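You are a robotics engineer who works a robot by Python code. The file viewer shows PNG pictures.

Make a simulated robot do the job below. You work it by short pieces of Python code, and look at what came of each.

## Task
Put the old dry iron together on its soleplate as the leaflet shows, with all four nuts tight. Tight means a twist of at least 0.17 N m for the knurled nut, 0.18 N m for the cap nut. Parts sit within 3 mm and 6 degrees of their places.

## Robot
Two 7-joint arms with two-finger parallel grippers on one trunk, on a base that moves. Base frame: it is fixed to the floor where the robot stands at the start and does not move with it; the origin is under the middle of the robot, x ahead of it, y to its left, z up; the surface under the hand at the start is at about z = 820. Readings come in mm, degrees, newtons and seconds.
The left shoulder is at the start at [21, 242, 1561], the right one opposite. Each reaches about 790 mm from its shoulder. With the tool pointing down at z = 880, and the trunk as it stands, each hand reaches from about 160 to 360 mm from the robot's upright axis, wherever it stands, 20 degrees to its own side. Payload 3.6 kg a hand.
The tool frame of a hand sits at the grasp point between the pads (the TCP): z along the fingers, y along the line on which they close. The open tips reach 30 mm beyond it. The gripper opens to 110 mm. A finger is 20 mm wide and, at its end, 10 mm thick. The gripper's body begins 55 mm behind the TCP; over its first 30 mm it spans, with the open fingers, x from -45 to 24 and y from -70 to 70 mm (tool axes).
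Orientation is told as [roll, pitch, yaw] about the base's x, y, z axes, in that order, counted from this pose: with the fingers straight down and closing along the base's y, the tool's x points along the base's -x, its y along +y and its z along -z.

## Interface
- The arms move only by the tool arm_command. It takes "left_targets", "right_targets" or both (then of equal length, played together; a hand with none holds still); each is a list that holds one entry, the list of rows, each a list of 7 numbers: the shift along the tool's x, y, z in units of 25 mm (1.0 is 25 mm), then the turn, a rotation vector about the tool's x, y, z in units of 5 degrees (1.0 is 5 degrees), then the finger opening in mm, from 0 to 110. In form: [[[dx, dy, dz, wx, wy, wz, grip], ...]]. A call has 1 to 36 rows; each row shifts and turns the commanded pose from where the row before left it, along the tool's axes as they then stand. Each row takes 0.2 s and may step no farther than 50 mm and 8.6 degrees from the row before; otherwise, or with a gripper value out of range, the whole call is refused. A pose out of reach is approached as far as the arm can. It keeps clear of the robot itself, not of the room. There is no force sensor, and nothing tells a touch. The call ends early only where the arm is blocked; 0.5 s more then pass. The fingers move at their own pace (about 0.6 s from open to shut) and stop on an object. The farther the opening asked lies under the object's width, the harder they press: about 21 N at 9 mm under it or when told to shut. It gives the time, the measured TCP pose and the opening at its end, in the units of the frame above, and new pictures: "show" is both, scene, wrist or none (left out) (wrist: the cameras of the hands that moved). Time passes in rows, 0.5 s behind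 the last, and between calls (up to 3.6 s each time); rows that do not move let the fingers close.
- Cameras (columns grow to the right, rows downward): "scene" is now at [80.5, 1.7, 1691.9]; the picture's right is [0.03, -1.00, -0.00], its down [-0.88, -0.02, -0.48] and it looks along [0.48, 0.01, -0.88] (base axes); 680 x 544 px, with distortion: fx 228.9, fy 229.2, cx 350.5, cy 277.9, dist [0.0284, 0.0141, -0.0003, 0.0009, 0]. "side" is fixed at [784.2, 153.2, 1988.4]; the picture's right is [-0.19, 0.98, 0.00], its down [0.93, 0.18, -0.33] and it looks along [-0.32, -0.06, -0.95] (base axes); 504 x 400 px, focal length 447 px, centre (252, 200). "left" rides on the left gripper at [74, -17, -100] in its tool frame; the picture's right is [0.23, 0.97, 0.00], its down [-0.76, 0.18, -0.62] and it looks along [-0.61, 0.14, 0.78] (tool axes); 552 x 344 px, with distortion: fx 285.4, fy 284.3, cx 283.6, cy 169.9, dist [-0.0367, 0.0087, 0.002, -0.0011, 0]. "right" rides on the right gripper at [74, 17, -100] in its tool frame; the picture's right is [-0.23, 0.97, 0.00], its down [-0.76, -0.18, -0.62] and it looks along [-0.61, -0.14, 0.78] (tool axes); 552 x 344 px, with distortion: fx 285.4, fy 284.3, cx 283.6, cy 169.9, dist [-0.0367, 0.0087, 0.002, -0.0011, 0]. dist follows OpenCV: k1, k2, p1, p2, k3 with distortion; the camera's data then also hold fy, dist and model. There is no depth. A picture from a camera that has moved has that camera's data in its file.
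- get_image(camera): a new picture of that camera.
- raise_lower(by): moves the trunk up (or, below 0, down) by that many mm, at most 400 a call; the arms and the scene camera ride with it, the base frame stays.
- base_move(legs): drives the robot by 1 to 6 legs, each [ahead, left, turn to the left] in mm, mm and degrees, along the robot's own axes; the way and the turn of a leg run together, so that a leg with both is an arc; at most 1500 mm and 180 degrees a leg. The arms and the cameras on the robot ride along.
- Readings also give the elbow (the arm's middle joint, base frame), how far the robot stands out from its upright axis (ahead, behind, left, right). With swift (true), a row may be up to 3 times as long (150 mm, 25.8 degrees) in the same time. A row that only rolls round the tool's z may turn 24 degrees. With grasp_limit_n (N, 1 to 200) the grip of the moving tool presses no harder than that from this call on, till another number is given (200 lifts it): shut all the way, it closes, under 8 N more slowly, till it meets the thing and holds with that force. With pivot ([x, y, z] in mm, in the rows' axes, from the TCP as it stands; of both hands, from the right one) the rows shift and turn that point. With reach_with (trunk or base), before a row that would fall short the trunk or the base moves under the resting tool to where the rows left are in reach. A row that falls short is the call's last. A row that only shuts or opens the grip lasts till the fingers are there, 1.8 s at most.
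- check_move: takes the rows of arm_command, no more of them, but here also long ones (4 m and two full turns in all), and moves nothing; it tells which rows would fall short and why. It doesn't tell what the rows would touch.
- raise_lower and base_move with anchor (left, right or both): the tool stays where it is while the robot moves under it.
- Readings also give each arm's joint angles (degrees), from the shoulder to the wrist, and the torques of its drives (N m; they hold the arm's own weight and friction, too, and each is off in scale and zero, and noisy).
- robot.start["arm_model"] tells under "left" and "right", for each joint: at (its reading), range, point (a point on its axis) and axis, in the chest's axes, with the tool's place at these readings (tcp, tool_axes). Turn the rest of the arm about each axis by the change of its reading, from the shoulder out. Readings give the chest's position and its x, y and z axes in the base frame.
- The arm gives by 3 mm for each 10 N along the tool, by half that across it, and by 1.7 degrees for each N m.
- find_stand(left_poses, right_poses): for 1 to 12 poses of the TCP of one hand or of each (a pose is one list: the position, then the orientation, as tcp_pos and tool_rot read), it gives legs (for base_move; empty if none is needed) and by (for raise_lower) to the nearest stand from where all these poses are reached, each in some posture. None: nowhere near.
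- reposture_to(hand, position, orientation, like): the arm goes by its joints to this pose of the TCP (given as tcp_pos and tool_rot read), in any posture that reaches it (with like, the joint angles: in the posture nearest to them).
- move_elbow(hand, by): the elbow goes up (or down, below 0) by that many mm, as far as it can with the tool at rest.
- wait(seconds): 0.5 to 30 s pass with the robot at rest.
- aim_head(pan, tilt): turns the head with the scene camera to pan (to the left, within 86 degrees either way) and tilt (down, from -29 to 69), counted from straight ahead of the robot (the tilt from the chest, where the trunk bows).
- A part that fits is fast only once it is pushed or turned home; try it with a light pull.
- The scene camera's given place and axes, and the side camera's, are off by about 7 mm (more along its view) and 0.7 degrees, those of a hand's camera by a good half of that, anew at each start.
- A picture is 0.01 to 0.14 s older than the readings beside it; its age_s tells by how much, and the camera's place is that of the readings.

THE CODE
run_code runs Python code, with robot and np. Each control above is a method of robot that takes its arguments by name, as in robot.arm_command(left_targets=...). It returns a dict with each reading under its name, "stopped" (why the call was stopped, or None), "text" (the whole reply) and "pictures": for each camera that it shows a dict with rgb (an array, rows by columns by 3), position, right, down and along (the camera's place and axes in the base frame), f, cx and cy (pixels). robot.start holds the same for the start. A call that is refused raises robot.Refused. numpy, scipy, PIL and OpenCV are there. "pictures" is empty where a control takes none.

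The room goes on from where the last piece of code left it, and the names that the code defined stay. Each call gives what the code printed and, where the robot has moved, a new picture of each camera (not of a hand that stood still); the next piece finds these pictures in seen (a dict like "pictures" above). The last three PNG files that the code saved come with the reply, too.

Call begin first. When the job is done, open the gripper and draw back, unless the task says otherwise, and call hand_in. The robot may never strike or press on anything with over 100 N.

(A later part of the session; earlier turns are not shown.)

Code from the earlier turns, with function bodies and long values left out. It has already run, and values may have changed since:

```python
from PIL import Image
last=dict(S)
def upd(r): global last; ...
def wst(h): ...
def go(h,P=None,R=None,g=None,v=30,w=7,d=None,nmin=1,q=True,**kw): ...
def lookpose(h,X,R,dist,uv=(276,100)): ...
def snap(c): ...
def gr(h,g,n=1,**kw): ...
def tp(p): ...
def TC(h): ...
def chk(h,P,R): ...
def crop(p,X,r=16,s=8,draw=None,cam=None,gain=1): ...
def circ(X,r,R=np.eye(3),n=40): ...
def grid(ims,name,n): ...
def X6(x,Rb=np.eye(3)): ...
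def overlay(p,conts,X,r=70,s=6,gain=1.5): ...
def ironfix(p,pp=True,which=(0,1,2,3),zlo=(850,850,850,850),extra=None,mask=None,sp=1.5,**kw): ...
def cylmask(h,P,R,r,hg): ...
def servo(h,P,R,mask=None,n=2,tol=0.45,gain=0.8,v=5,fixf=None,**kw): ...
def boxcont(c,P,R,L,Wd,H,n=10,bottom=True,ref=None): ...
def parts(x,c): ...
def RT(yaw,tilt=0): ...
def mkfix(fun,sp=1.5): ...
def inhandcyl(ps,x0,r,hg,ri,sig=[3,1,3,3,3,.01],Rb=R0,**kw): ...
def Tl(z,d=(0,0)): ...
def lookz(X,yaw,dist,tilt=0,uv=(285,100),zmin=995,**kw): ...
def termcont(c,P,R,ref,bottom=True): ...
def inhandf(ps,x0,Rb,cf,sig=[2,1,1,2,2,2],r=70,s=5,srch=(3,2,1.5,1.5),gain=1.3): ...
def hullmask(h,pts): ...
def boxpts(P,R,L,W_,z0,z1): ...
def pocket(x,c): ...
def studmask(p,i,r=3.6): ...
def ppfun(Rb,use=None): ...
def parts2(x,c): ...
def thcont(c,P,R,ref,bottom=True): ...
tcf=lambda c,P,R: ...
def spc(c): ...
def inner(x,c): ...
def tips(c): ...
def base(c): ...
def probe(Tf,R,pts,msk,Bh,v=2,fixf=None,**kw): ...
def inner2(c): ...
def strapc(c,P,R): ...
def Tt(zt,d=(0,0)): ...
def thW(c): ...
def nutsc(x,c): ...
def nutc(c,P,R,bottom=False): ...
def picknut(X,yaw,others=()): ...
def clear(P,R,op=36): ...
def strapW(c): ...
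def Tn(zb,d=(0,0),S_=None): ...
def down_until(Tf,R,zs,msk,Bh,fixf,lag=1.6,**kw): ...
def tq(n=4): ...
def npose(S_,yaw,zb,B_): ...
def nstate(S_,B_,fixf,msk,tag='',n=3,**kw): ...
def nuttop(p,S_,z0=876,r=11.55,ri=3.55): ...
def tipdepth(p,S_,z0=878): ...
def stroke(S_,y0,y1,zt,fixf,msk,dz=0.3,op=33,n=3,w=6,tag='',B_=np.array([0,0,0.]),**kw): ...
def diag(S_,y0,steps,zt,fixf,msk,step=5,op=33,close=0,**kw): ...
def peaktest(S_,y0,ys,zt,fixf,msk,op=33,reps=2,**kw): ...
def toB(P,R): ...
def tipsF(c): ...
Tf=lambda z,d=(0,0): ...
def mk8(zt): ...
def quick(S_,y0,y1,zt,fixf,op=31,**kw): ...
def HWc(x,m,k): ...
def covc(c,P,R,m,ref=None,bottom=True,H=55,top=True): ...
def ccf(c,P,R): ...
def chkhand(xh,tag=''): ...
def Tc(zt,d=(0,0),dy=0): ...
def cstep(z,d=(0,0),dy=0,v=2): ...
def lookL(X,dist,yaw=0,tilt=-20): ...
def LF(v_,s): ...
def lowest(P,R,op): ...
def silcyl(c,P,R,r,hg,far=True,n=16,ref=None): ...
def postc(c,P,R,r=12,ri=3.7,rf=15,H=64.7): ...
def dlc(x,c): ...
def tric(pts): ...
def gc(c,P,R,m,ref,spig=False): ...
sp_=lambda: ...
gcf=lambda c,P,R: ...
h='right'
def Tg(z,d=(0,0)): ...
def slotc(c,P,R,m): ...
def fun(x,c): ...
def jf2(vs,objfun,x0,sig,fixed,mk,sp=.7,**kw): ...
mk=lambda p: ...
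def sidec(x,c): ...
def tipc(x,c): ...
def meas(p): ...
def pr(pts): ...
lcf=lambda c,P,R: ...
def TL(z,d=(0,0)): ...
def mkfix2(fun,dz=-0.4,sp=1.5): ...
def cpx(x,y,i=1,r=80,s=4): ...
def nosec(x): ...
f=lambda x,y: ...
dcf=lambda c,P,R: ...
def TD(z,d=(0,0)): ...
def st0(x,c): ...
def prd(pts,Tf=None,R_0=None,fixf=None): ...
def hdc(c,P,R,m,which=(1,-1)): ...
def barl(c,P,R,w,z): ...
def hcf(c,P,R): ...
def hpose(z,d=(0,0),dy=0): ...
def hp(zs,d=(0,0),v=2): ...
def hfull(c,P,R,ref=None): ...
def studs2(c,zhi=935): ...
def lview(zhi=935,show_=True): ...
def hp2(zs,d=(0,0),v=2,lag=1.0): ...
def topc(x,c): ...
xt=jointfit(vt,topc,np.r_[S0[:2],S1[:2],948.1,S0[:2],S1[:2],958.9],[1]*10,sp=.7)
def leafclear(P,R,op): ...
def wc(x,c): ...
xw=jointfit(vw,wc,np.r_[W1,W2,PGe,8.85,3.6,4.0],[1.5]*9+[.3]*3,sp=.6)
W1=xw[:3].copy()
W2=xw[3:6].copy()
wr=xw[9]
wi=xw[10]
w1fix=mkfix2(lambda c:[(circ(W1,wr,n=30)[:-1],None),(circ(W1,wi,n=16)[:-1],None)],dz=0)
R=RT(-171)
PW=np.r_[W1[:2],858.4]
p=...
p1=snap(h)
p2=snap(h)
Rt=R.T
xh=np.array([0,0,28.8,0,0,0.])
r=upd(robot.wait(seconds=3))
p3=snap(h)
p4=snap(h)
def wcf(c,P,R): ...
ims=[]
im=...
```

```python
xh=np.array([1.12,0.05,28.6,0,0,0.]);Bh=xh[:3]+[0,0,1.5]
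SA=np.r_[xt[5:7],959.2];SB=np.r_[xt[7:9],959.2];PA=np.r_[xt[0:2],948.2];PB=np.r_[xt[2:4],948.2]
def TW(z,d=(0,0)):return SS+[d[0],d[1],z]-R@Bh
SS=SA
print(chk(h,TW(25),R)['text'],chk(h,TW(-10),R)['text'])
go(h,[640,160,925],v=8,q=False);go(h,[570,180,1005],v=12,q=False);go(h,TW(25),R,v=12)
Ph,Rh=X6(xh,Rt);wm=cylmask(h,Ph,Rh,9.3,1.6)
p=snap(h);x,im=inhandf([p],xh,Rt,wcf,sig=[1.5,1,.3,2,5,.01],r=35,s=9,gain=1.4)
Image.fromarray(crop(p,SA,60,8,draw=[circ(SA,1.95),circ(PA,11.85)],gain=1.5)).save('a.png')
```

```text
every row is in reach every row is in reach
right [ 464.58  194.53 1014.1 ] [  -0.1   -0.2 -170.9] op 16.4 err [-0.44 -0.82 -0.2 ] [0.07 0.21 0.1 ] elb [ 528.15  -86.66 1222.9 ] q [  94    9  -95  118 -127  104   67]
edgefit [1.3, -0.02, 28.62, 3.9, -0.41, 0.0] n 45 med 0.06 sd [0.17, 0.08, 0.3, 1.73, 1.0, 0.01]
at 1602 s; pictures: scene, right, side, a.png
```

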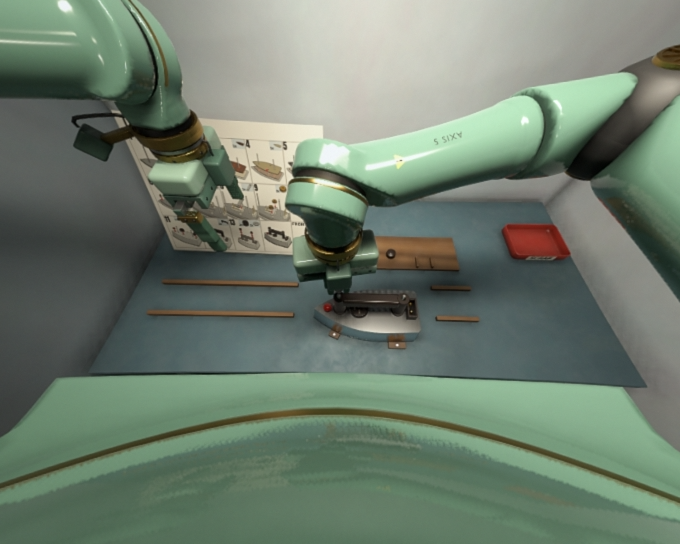

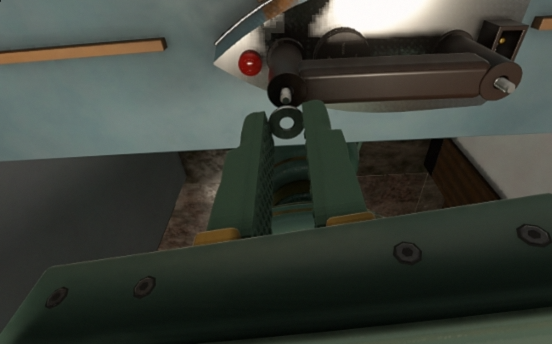

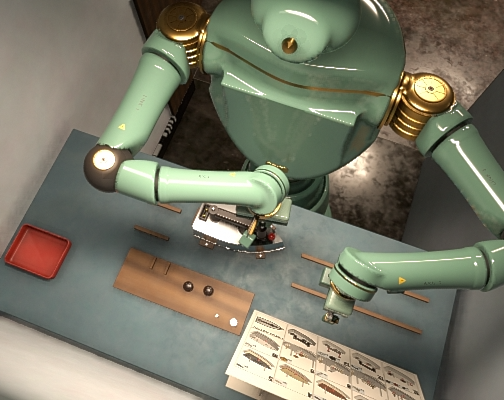

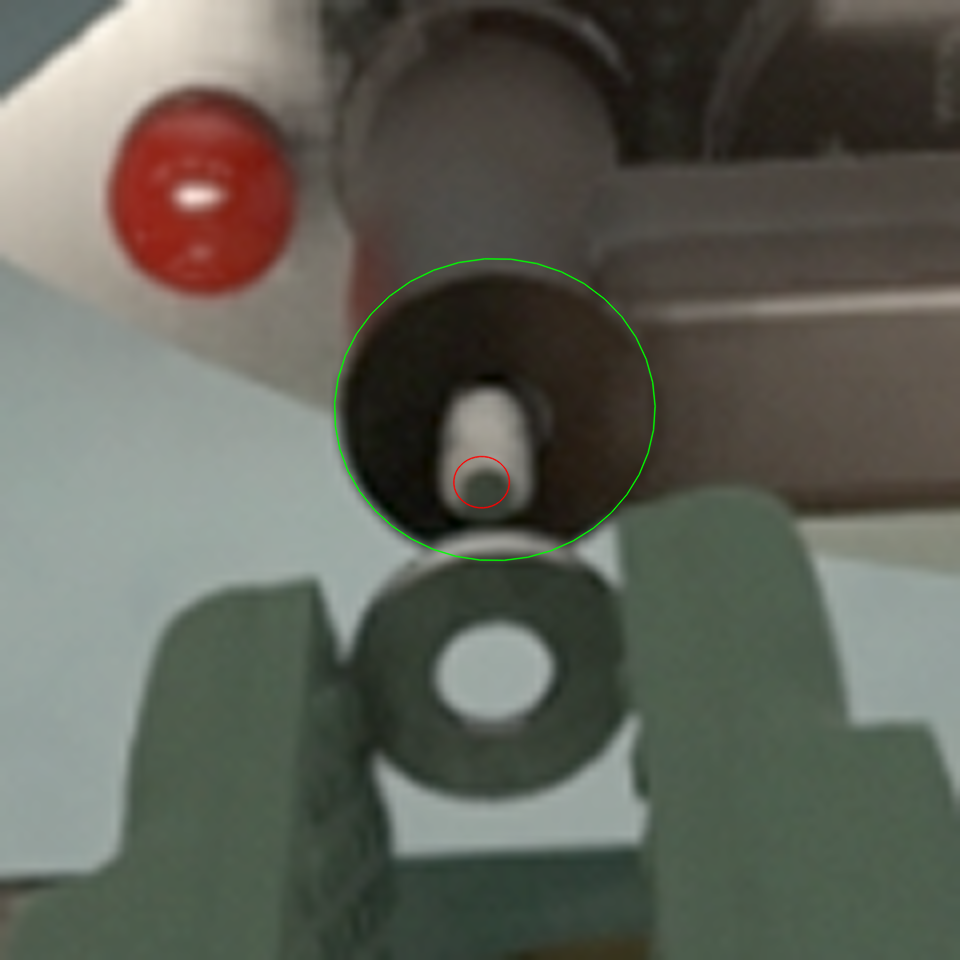

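```python
xh=np.array([1.22,0.02,28.6,0,0,0.]);Bh=xh[:3]+[0,0,1.5]
pfix=mkfix2(lambda c:[(circ(PA,11.85,n=36)[:-1],None),(circ(PB,11.85,n=24)[:-1],None),(circ(SA,1.9,n=16)[:-1],None),(circ(SB,1.9,n=12)[:-1],None)],dz=0)
p0=servo(h,TW(19),R,mask=wm,n=2,fixf=pfix,v=6)
p1=servo(h,TW(8),R,mask=wm,n=3,fixf=pfix,v=5)
p=servo(h,TW(2),R,mask=wm,n=3,tol=.35,fixf=pfix,v=3)
ims=[overlay(q,q['fx'],SA,35,9,gain=1.6) for q in(p0,p1,p)];grid(ims,'a.png',3)
```

```text
fix [0.4, 0.61, 0.0] tool-cmd [0.13, -0.32, -0.9] [0.03, 0.24, 0.18]
fix [0.72, 0.49, 0.0] tool-cmd [-0.19, 0.17, 0.6] [0.0, 0.22, 0.26]
fix [0.61, 0.97, 0.0] tool-cmd [0.29, 1.14, 1.3] [-0.02, 0.27, 0.25]
fix [0.0, 0.06, 0.0] tool-cmd [-0.63, -0.56, -1.4] [0.03, -0.15, -0.01]
fix [-0.75, 0.43, 0.0] tool-cmd [-0.56, -1.22, -1.0] [0.01, -0.05, -0.09]
fix [0.75, 0.83, 0.0] tool-cmd [1.01, -0.03, 1.0] [0.06, -0.1, -0.07]
fix [1.72, 0.87, 0.0] tool-cmd [0.46, 0.55, 0.5] [0.03, -0.12, -0.1]
fix [-0.23, 0.36, 0.0] tool-cmd [-0.32, 0.29, -0.5] [0.03, -0.15, -0.08]
at 1608 s; pictures: scene, right, side, a.png
```

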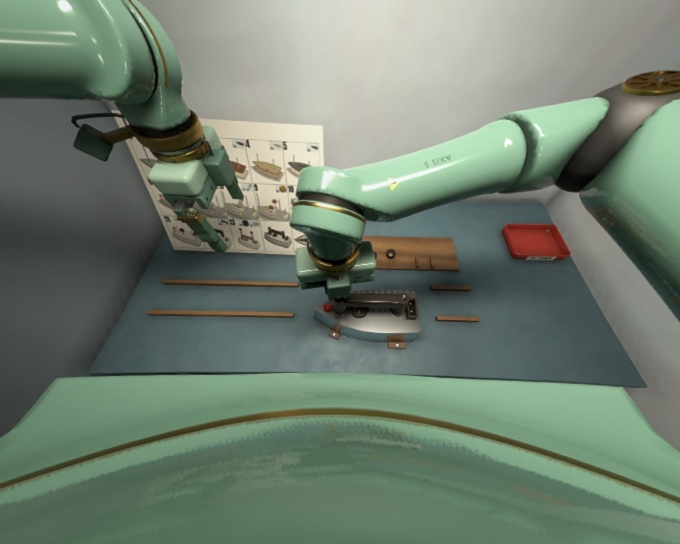

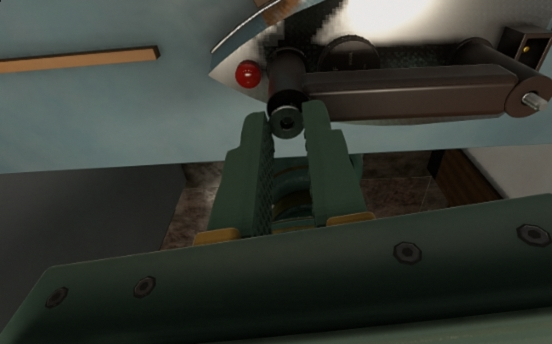

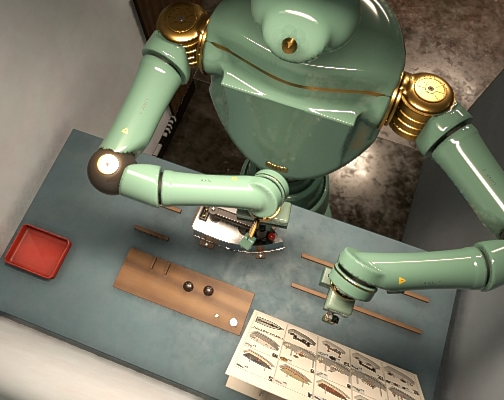

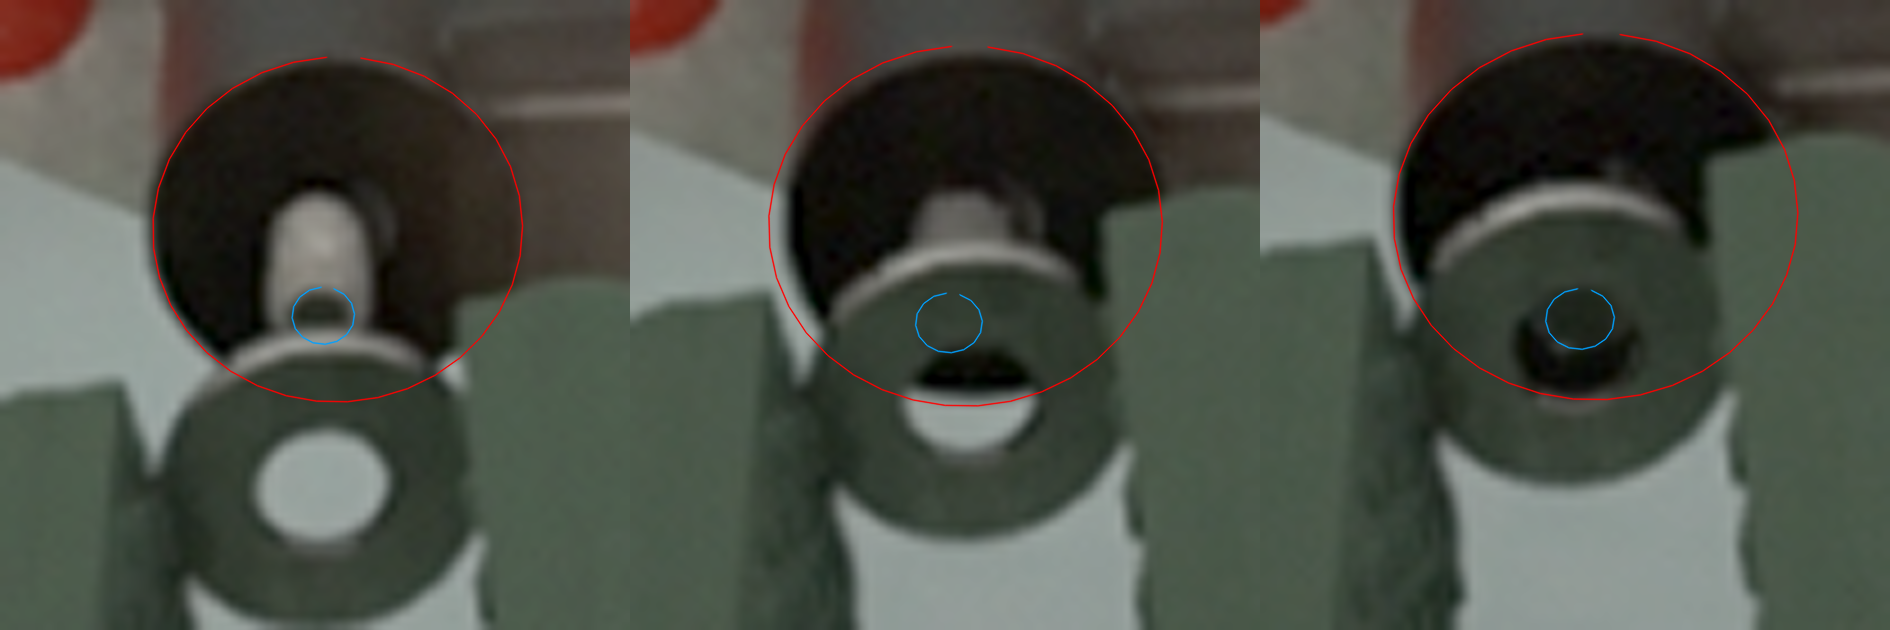

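```python
qs=[]
for z in(0,-2,-4.5,-7.5,-10):
    go(h,TW(z),R,v=2,q=False);p=snap(h);p['fx']=pfix(p,mask=wm);qs.append(p)
    if tp(p)[0][2]-TW(z)[2]>2:break
ims=[crop(q,xh[:3],30,6,cam=TC(h),gain=1.8) for q in qs];grid(ims,'a.png',5)
```

```text
fix [0.87, 0.15, 0.0] tool-cmd [-1.11, 0.29, -0.3] [-0.02, -0.14, -0.09]
fix [-0.51, 0.79, 0.0] tool-cmd [-0.41, 0.38, 0.5] [-0.05, -0.1, -0.09]
fix [-0.78, -0.16, 0.0] tool-cmd [-1.7, -0.94, -0.6] [0.02, -0.16, -0.06]
fix [-1.25, -1.14, 0.0] tool-cmd [-1.79, -0.19, -1.4] [-0.05, -0.14, -0.09]
fix [0.06, -0.22, 0.0] tool-cmd [-0.83, -0.57, -0.8] [0.05, -0.13, -0.07]
at 1611 s; pictures: scene, right, side, a.png
```

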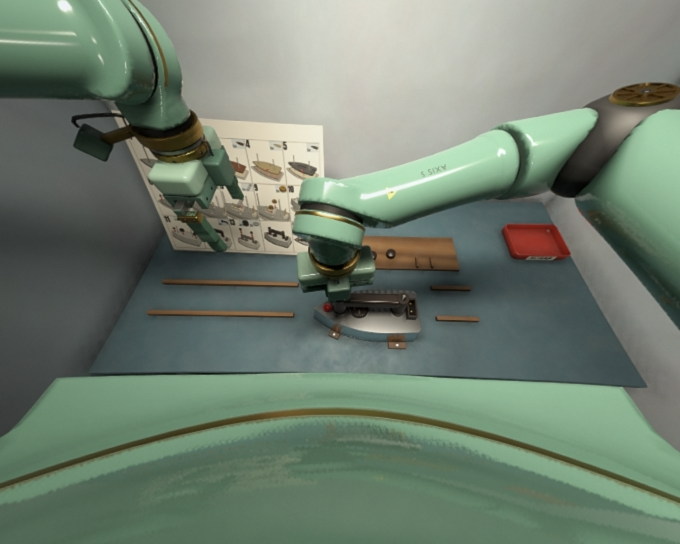

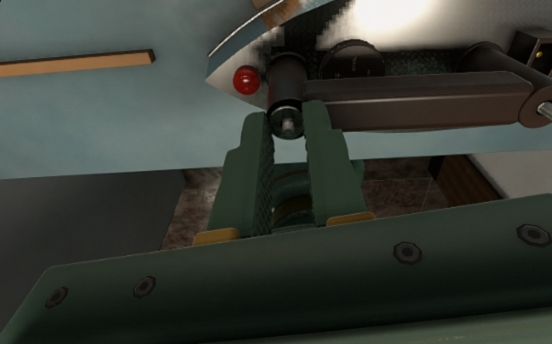

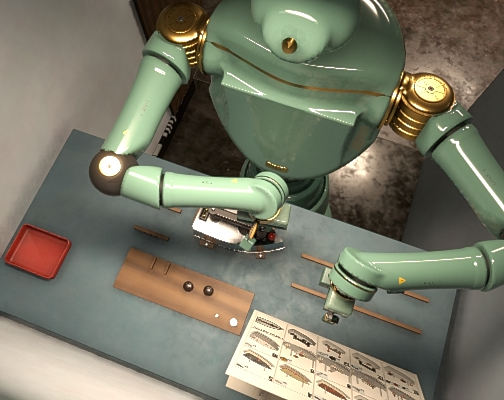

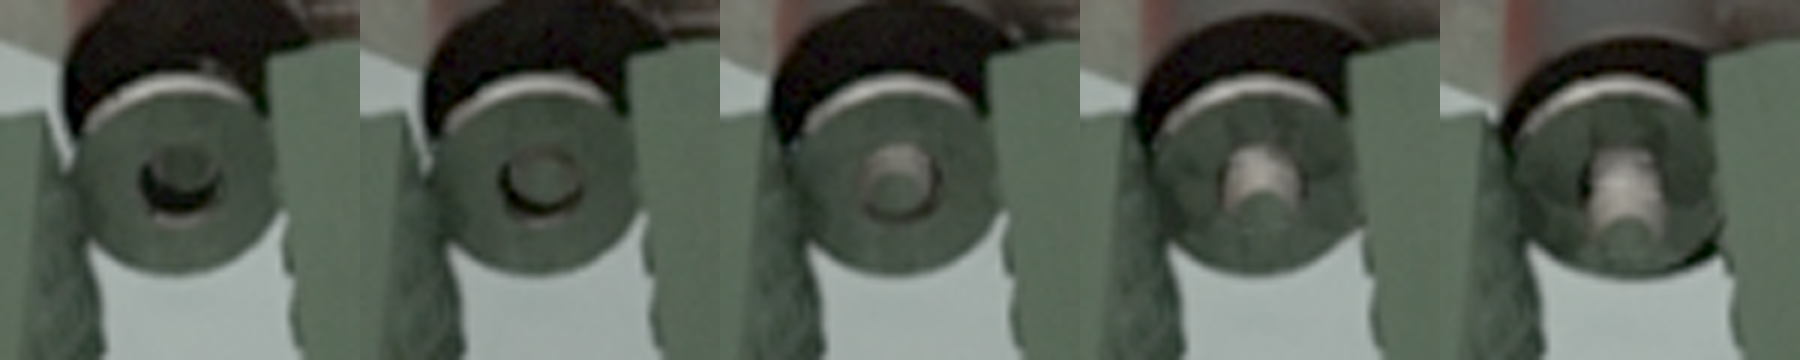

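```python
go(h,TW(-10.5),R,v=2,q=False);gr(h,27);go(h,TW(15),R,v=6,q=False);p=snap(h);im0=crop(p,PA,35,9,gain=1.8)
go(h,TW(40),R,v=15,q=False)
R=RT(-272,-14);Bw=np.array([0,0,27.3]);P2=W2-R@Bw
print([leafclear(P2+[0,0,z],R,27) for z in(0,10,25,50,80)],chk(h,P2,R)['text'])
go(h,[600,140,1010],RT(-220,-5),v=25,q=False);go(h,P2+[-15,-35,70],R,v=25)
w2fix=mkfix2(lambda c:[(circ(W2,wr,n=36)[:-1],None)],dz=0)
p=servo(h,P2+[0,-3,22],R,n=2,fixf=w2fix,v=12)
p=servo(h,P2+[0,0,9],R,n=2,fixf=w2fix,v=6)
p=servo(h,P2,R,n=3,fixf=w2fix,v=4)
P_,R_=tp(p);print('W in tool',R_.T@(W2-P_));pl0=p
grid([im0,overlay(p,p['fx'],W2,35,9,gain=1.4)],'a.png',2)
```

```text
opening 27.4
[14.7, 14.7, 15.1, 18.1, 26.3] every row is in reach
right [676.43 157.97 936.4 ] [  0.1 -14.1  87.7] op 27.4 err [ 0.59 -2.01  0.78] [ 0.1   0.09 -0.28] elb [ 502.93 -123.31 1126.7 ] q [  74   16  -78   78 -133   94  123]
fix [0.87, 0.7, 0.0] tool-cmd [0.09, 0.2, 0.18] [0.18, 0.18, -0.06]
fix [0.75, 0.69, 0.0] tool-cmd [0.81, 0.6, -0.62] [0.18, 0.13, -0.07]
fix [0.13, 0.45, 0.0] tool-cmd [-0.11, 0.47, -0.32] [0.19, 0.03, -0.02]
fix [0.65, -0.79, 0.0] tool-cmd [0.21, -0.12, 0.38] [-0.17, -0.14, -0.19]
W in tool [-0.1   0.31 27.7 ]
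at 1622 s; pictures: scene, right, side, a.png
```

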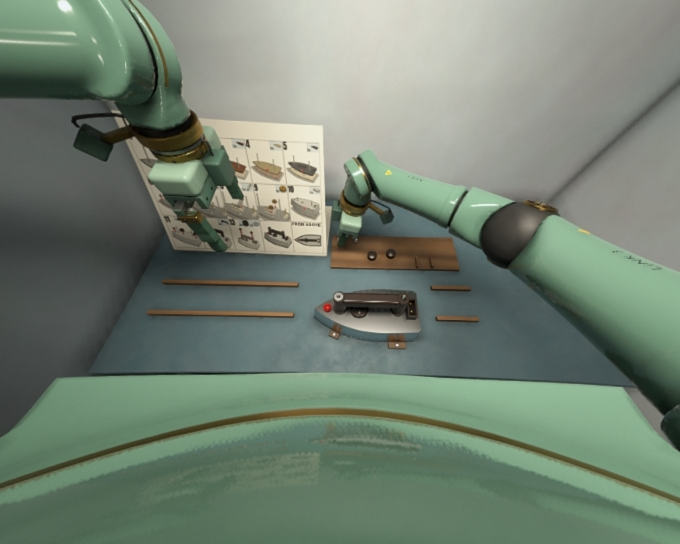

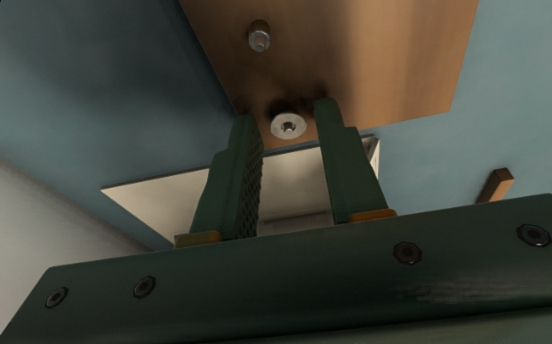

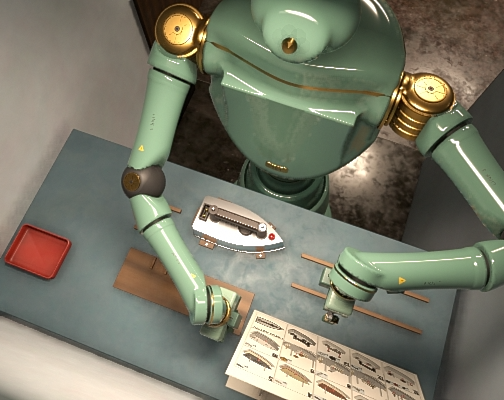

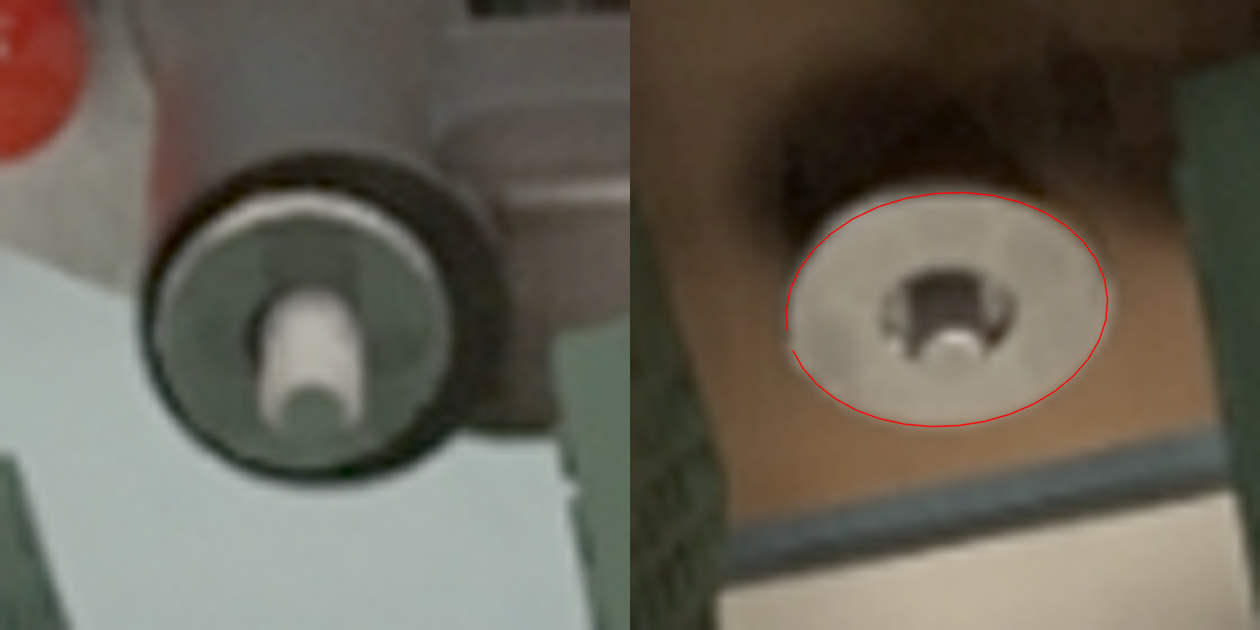

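```python
go(h,d=(0,0,-1.0),v=2,q=False);pl0=snap(h);w2fix(pl0);P_,R_=tp(pl0);x0_=R_.T@(W2-P_);print(x0_)
gr(h,0,grasp_limit_n=6);gr(h,0,n=2)
p1=snap(h);go(h,d=(0,0,8),v=1.5,q=False);p2=snap(h);print(last['right_opening'])
go(h,d=(-3,-8,12),v=5,q=False);p3=snap(h)
Rt=R_.T;ims=[]
for q in(pl0,p1,p2,p3):
    x,im=inhandf([q],np.r_[x0_,0,0,0],Rt,wcf,sig=[1.5,1,.5,2,5,.01],r=30,s=8,gain=1.4);ims.append(im)
grid(ims,'a.png',4)
```

```text
fix [0.42, 1.0, 0.0] tool-cmd [-0.21, -0.66, 0.88] [-0.13, -0.11, -0.1]
[-0.74 -0.12 27.35]
opening 17.8
opening 17.7
17.7
edgefit [-1.29, -0.46, 27.6, -2.52, 4.92, 0.0] n 55 med 0.5 sd [0.37, 0.14, 0.63, 1.27, 0.87, 0.01]
edgefit [-1.53, -0.22, 27.34, -1.15, 4.94, 0.0] n 44 med 0.48 sd [0.29, 0.18, 0.49, 1.46, 0.8, 0.01]
edgefit [-1.76, -0.21, 27.39, -0.4, 4.53, 0.0] n 46 med 0.89 sd [0.3, 0.2, 0.5, 1.44, 0.84, 0.01]
edgefit [-1.25, -0.15, 27.34, 1.92, -0.03, -0.0] n 44 med 0.21 sd [0.28, 0.12, 0.49, 1.81, 0.97, 0.01]
at 1626 s; pictures: scene, right, side, a.png
```

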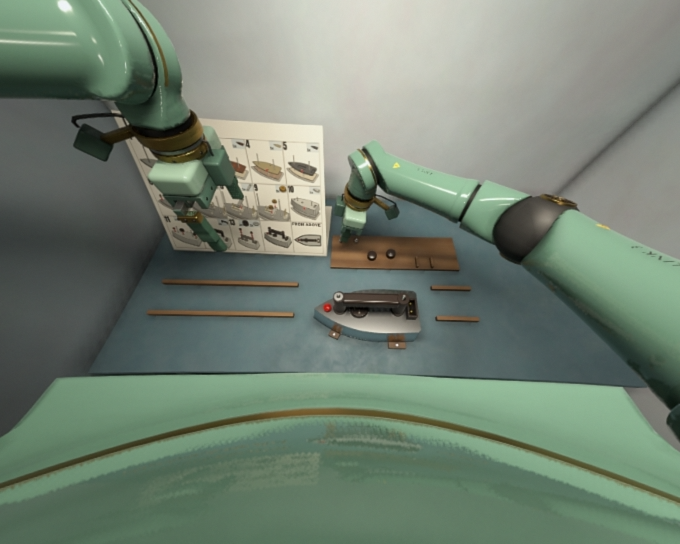

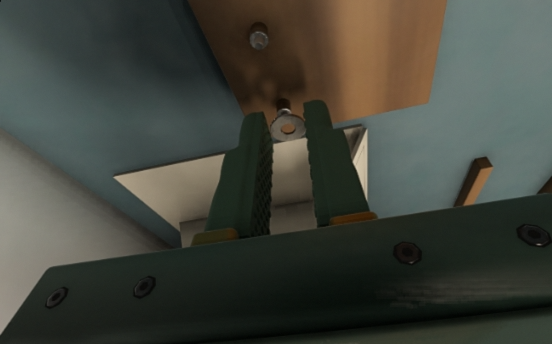

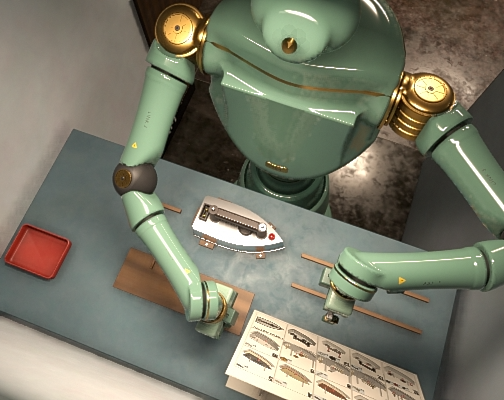

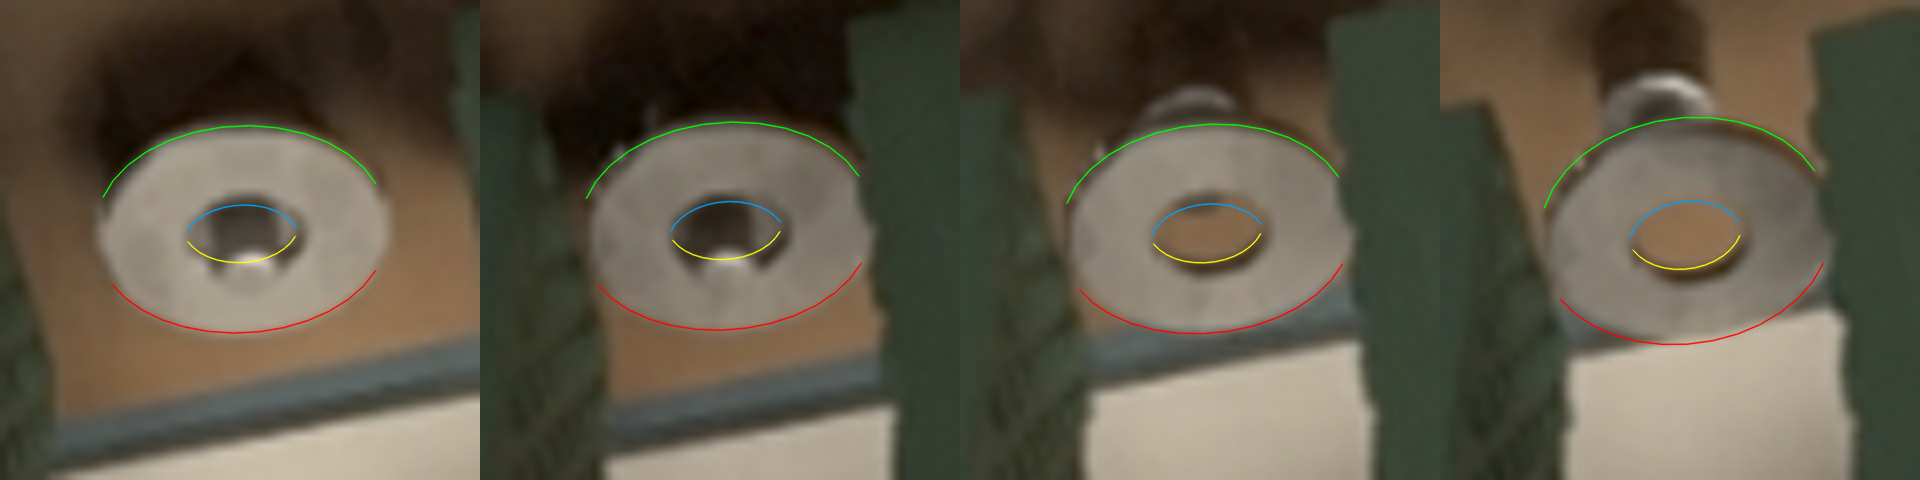

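```python
xh=np.array([-1.2,-0.15,27.3,0,0,0.]);Ph,Rh=X6(xh,Rt);Bh=Ph-Rh[:,2]*1.5;wm=cylmask(h,Ph,Rh,9.3,1.6)
SS=SB;Rold=R;R=RT(-190,-14)
print(chk(h,TW(25),R)['text'],chk(h,TW(-10),R)['text'])
go(h,[660,150,940],v=10,q=False);go(h,[570,90,1012],RT(-225,-14),v=14,w=5,q=False);go(h,TW(25),R,v=12,w=5)
p=snap(h);x,im=inhandf([p],xh,Rt,wcf,sig=[1.5,1,.3,2,5,.01],r=35,s=9,gain=1.4)
pfix=mkfix2(lambda c:[(circ(PB,11.85,n=36)[:-1],None),(circ(PA,11.85,n=16)[:-1],None),(circ(SB,1.9,n=16)[:-1],None)],dz=0)
p0=servo(h,TW(19),R,mask=wm,n=2,fixf=pfix,v=6)
p1=servo(h,TW(8),R,mask=wm,n=2,fixf=pfix,v=5)
p=servo(h,TW(2.5),R,mask=wm,n=3,tol=.35,fixf=pfix,v=3)
ims=[overlay(q,q['fx'],SB,35,9,gain=1.6) for q in(p0,p1,p)];grid(ims,'a.png',3)
```

```text
every row is in reach every row is in reach
right [ 473.55   65.82 1011.6 ] [  0.5 -13.8 169.7] op 17.7 err [ 0.49 -1.77 -0.3 ] [-0.51 -0.11 -0.18] elb [ 481.83 -226.75 1201.1 ] q [  88   37  -90  126 -118  107   65]
edgefit [-1.19, 0.1, 27.32, 1.23, 0.34, -0.0] n 43 med 0.22 sd [0.18, 0.13, 0.3, 1.52, 0.76, 0.01]
fix [-0.2, 0.54, 0.0] tool-cmd [-0.12, 0.08, 1.0] [-0.43, 0.01, -0.24]
fix [-0.53, 0.32, 0.0] tool-cmd [-0.78, -0.16, 0.3] [0.06, 0.08, 0.26]
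fix [-0.21, 0.25, 0.0] tool-cmd [-0.31, -0.51, -0.5] [0.07, 0.1, 0.18]
fix [-0.03, 0.29, 0.0] tool-cmd [-0.02, -0.44, -0.4] [0.08, 0.09, 0.23]
fix [1.1, 0.27, 0.0] tool-cmd [0.68, -0.68, -0.4] [0.03, 0.01, -0.23]
fix [-0.71, 0.82, 0.0] tool-cmd [0.22, 1.09, 0.3] [-0.02, 0.03, -0.24]
fix [-1.0, 0.66, 0.0] tool-cmd [-0.7, -0.1, -0.3] [0.04, 0.04, 0.33]
at 1637 s; pictures: scene, right, side, a.png
```

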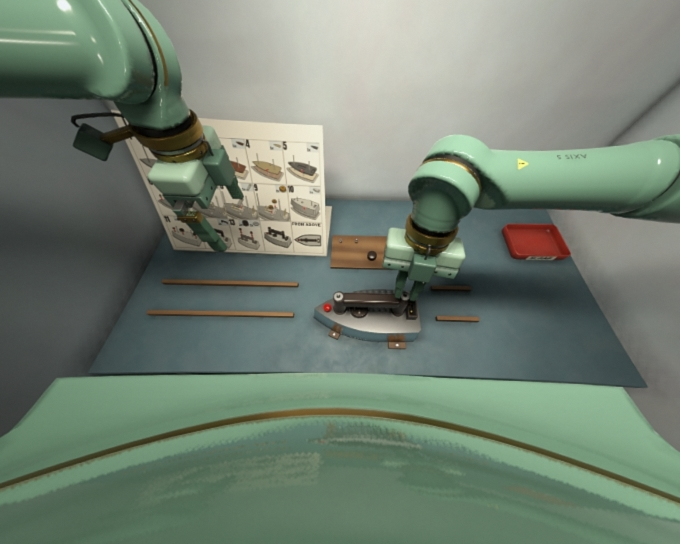

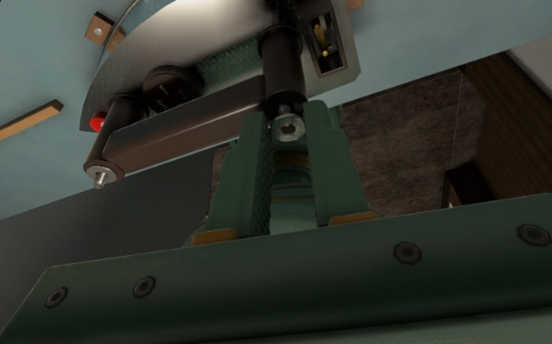

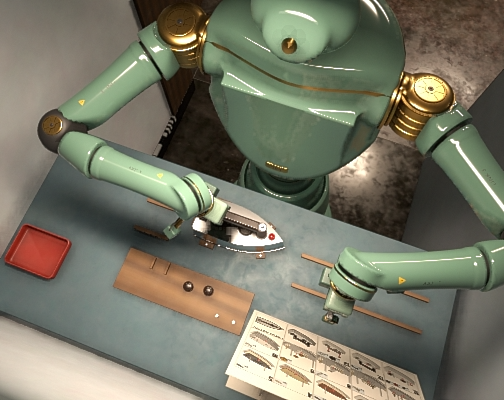

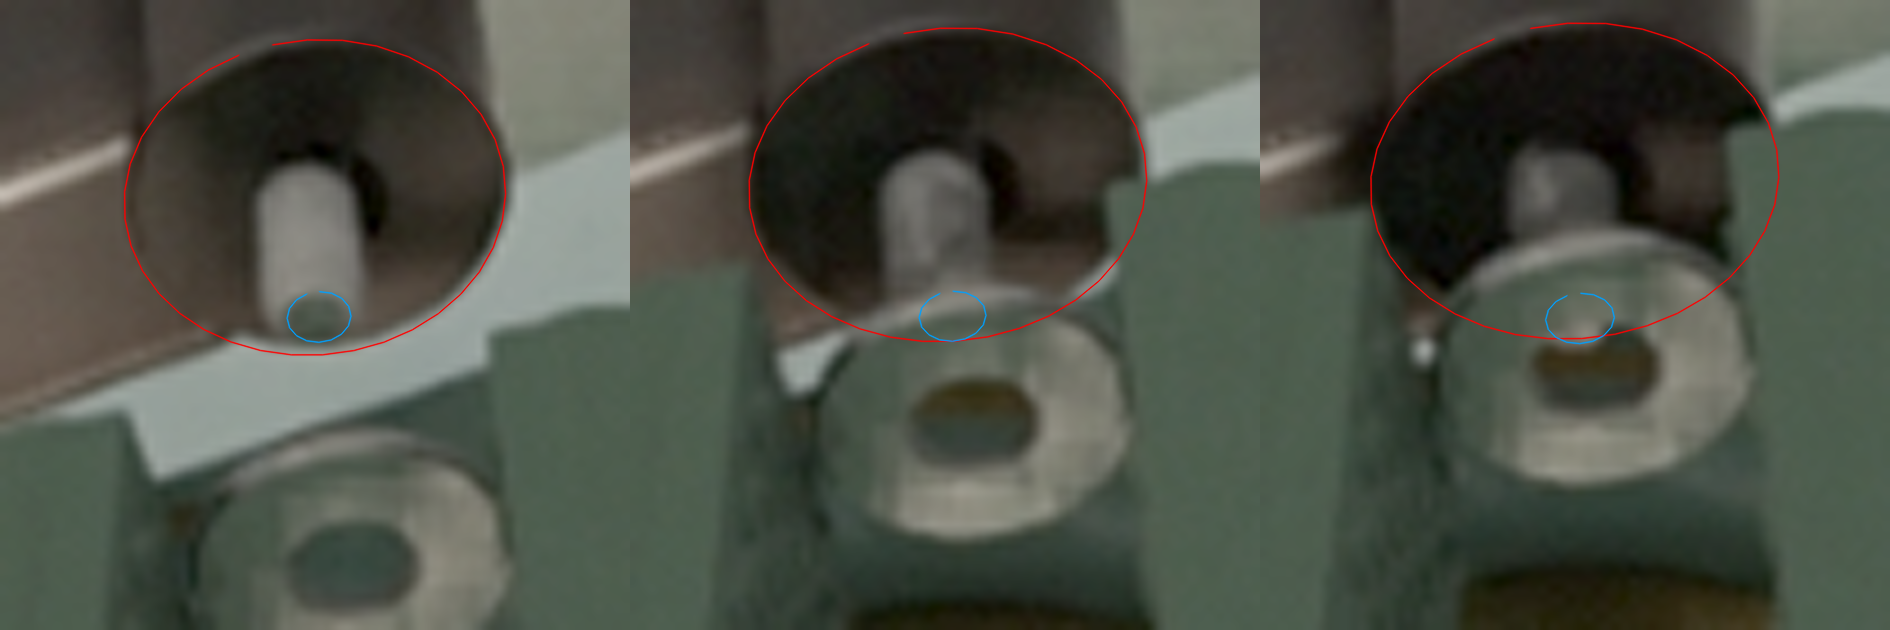

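```python
qs=[]
for z in(0.5,-1.5,-3.5,-5.5,-7):
    go(h,TW(z,(.3,.4)),R,v=2,q=False);p=snap(h);p['fx']=pfix(p,mask=wm);qs.append(p)
    if tp(p)[0][2]-TW(z)[2]>1.6:break
ims=[crop(q,xh[:3],30,6,cam=TC(h),gain=1.8) for q in qs];grid(ims,'a.png',5)
```

```text
fix [0.16, 0.87, 0.0] tool-cmd [-0.24, -0.8, 0.2] [0.03, 0.09, 0.23]
fix [0.27, 1.01, 0.0] tool-cmd [-0.34, -0.01, -0.1] [0.01, 0.04, 0.26]
fix [-0.66, 1.46, 0.0] tool-cmd [-0.27, -0.46, 0.5] [0.16, 0.02, 0.29]
fix [-0.5, 0.79, 0.0] tool-cmd [-0.07, -0.48, 0.6] [0.2, 0.13, 0.23]
fix [-0.86, -0.23, 0.0] tool-cmd [-0.23, -0.62, 1.2] [0.14, 0.09, 0.28]
at 1639 s; pictures: scene, right, side, a.png
```

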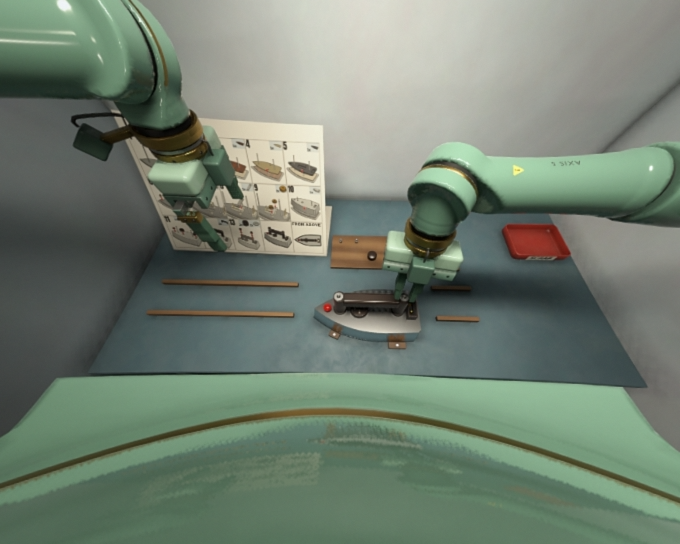

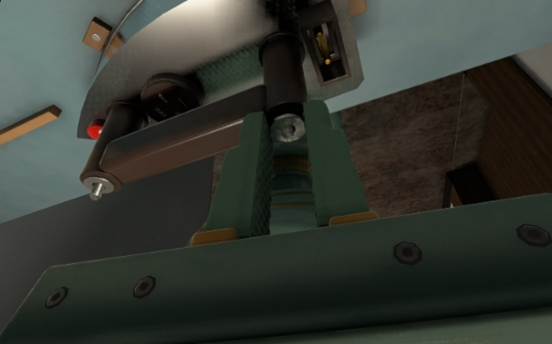

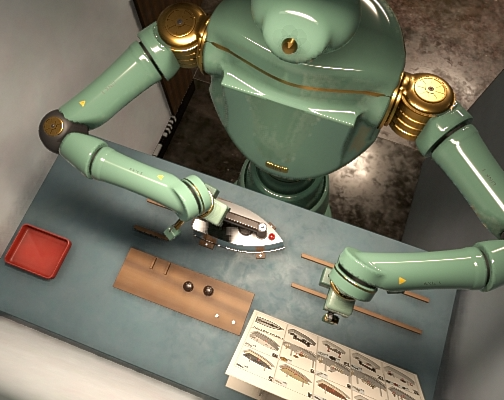

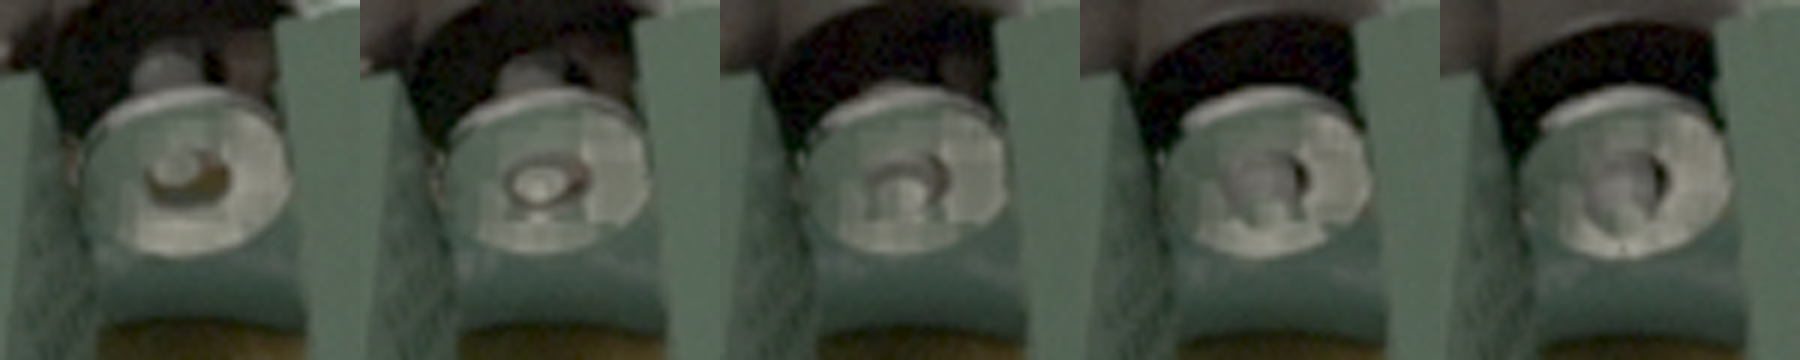

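```python
go(h,TW(-7.2,(.3,.9)),R,v=2,q=False);gr(h,27);go(h,TW(16),R,v=6,q=False);p=snap(h);im0=crop(p,PB,35,9,gain=1.8)
go(h,TW(40),R,g=60,v=15,q=False);p=snap(h);grid([im0,crop(p,PB,35,9,gain=1.8),crop(p,PA,35,9,gain=1.8)],'a.png',3)
N1=np.array([640,117,843.]);N2=np.array([640,68,843.]);vn=[]
go(h,[580,80,1020],RT(-185,-5),q=False)
for yaw,tl,dist in((-180,0,205),(-180,-30,215),(-265,-10,205),(-100,0,205),(-15,-25,215)):
    X=(N1+N2)/2;R=RT(yaw,tl);P=lookpose(h,X,R,dist,(285,85));cl=leafclear(P,R,60);t=chk(h,P,R)['text'];print(P,cl,t[:150])
    if cl>15 and 'every' in t and P[0]>600:vn.append(lookz(X,yaw,dist,tilt=tl,uv=(285,85),zmin=900));wst(h)
ims=[crop(q,S,32,6,gain=1.8) for S in(N1,N2) for q in vn];grid(ims,'b.png',len(vn))
```

```text
opening 26.8
[640.41  93.09 933.31] 76.9 every row is in reach
right [639.05  91.02 932.9 ] [  0.1   0.3 179.8] op 59.5 err [-1.36 -2.07 -0.41] [-0.1 -0.3 -0.2] elb [ 510.44 -160.69 1182.5 ] q [  86   23  -98   91 -128   94   41]
[693.29  92.29 927.24] 77.7 every row is in reach
right [691.35  92.   928.9 ] [  0.  -28.4 179.9] op 59.5 err [-1.94 -0.28  1.66] [-0.  -1.6 -0.1] elb [ 516.36   -1.65 1166.2 ] q [  85   -6 -109   19 -108  124  -18]
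[641.99  76.53 931.87] 127.3 every row is in reach
right [640.88  76.42 931.6 ] [ -1.7 -10.   95.3] op 59.5 err [-1.11 -0.11 -0.27] [ 0.15 -1.67  0.  ] elb [ 486.96 -200.   1147.5 ] q [  78   31  -86   95 -129   91  121]
[639.49  93.   933.31] 55.5 every row is in reach
right [636.6   91.74 933.5 ] [   1.2    0.2 -100.1] op 59.5 err [-2.89 -1.26  0.19] [-0.01 -1.22 -0.1 ] elb [ 519.25 -152.5  1228.7 ] q [  96   21 -111   92 -116   81  -32]
[595.87 104.55 931.56] 86.5 every row is in reach
at 1655 s; pictures: scene, right, side, a.png, b.png
```

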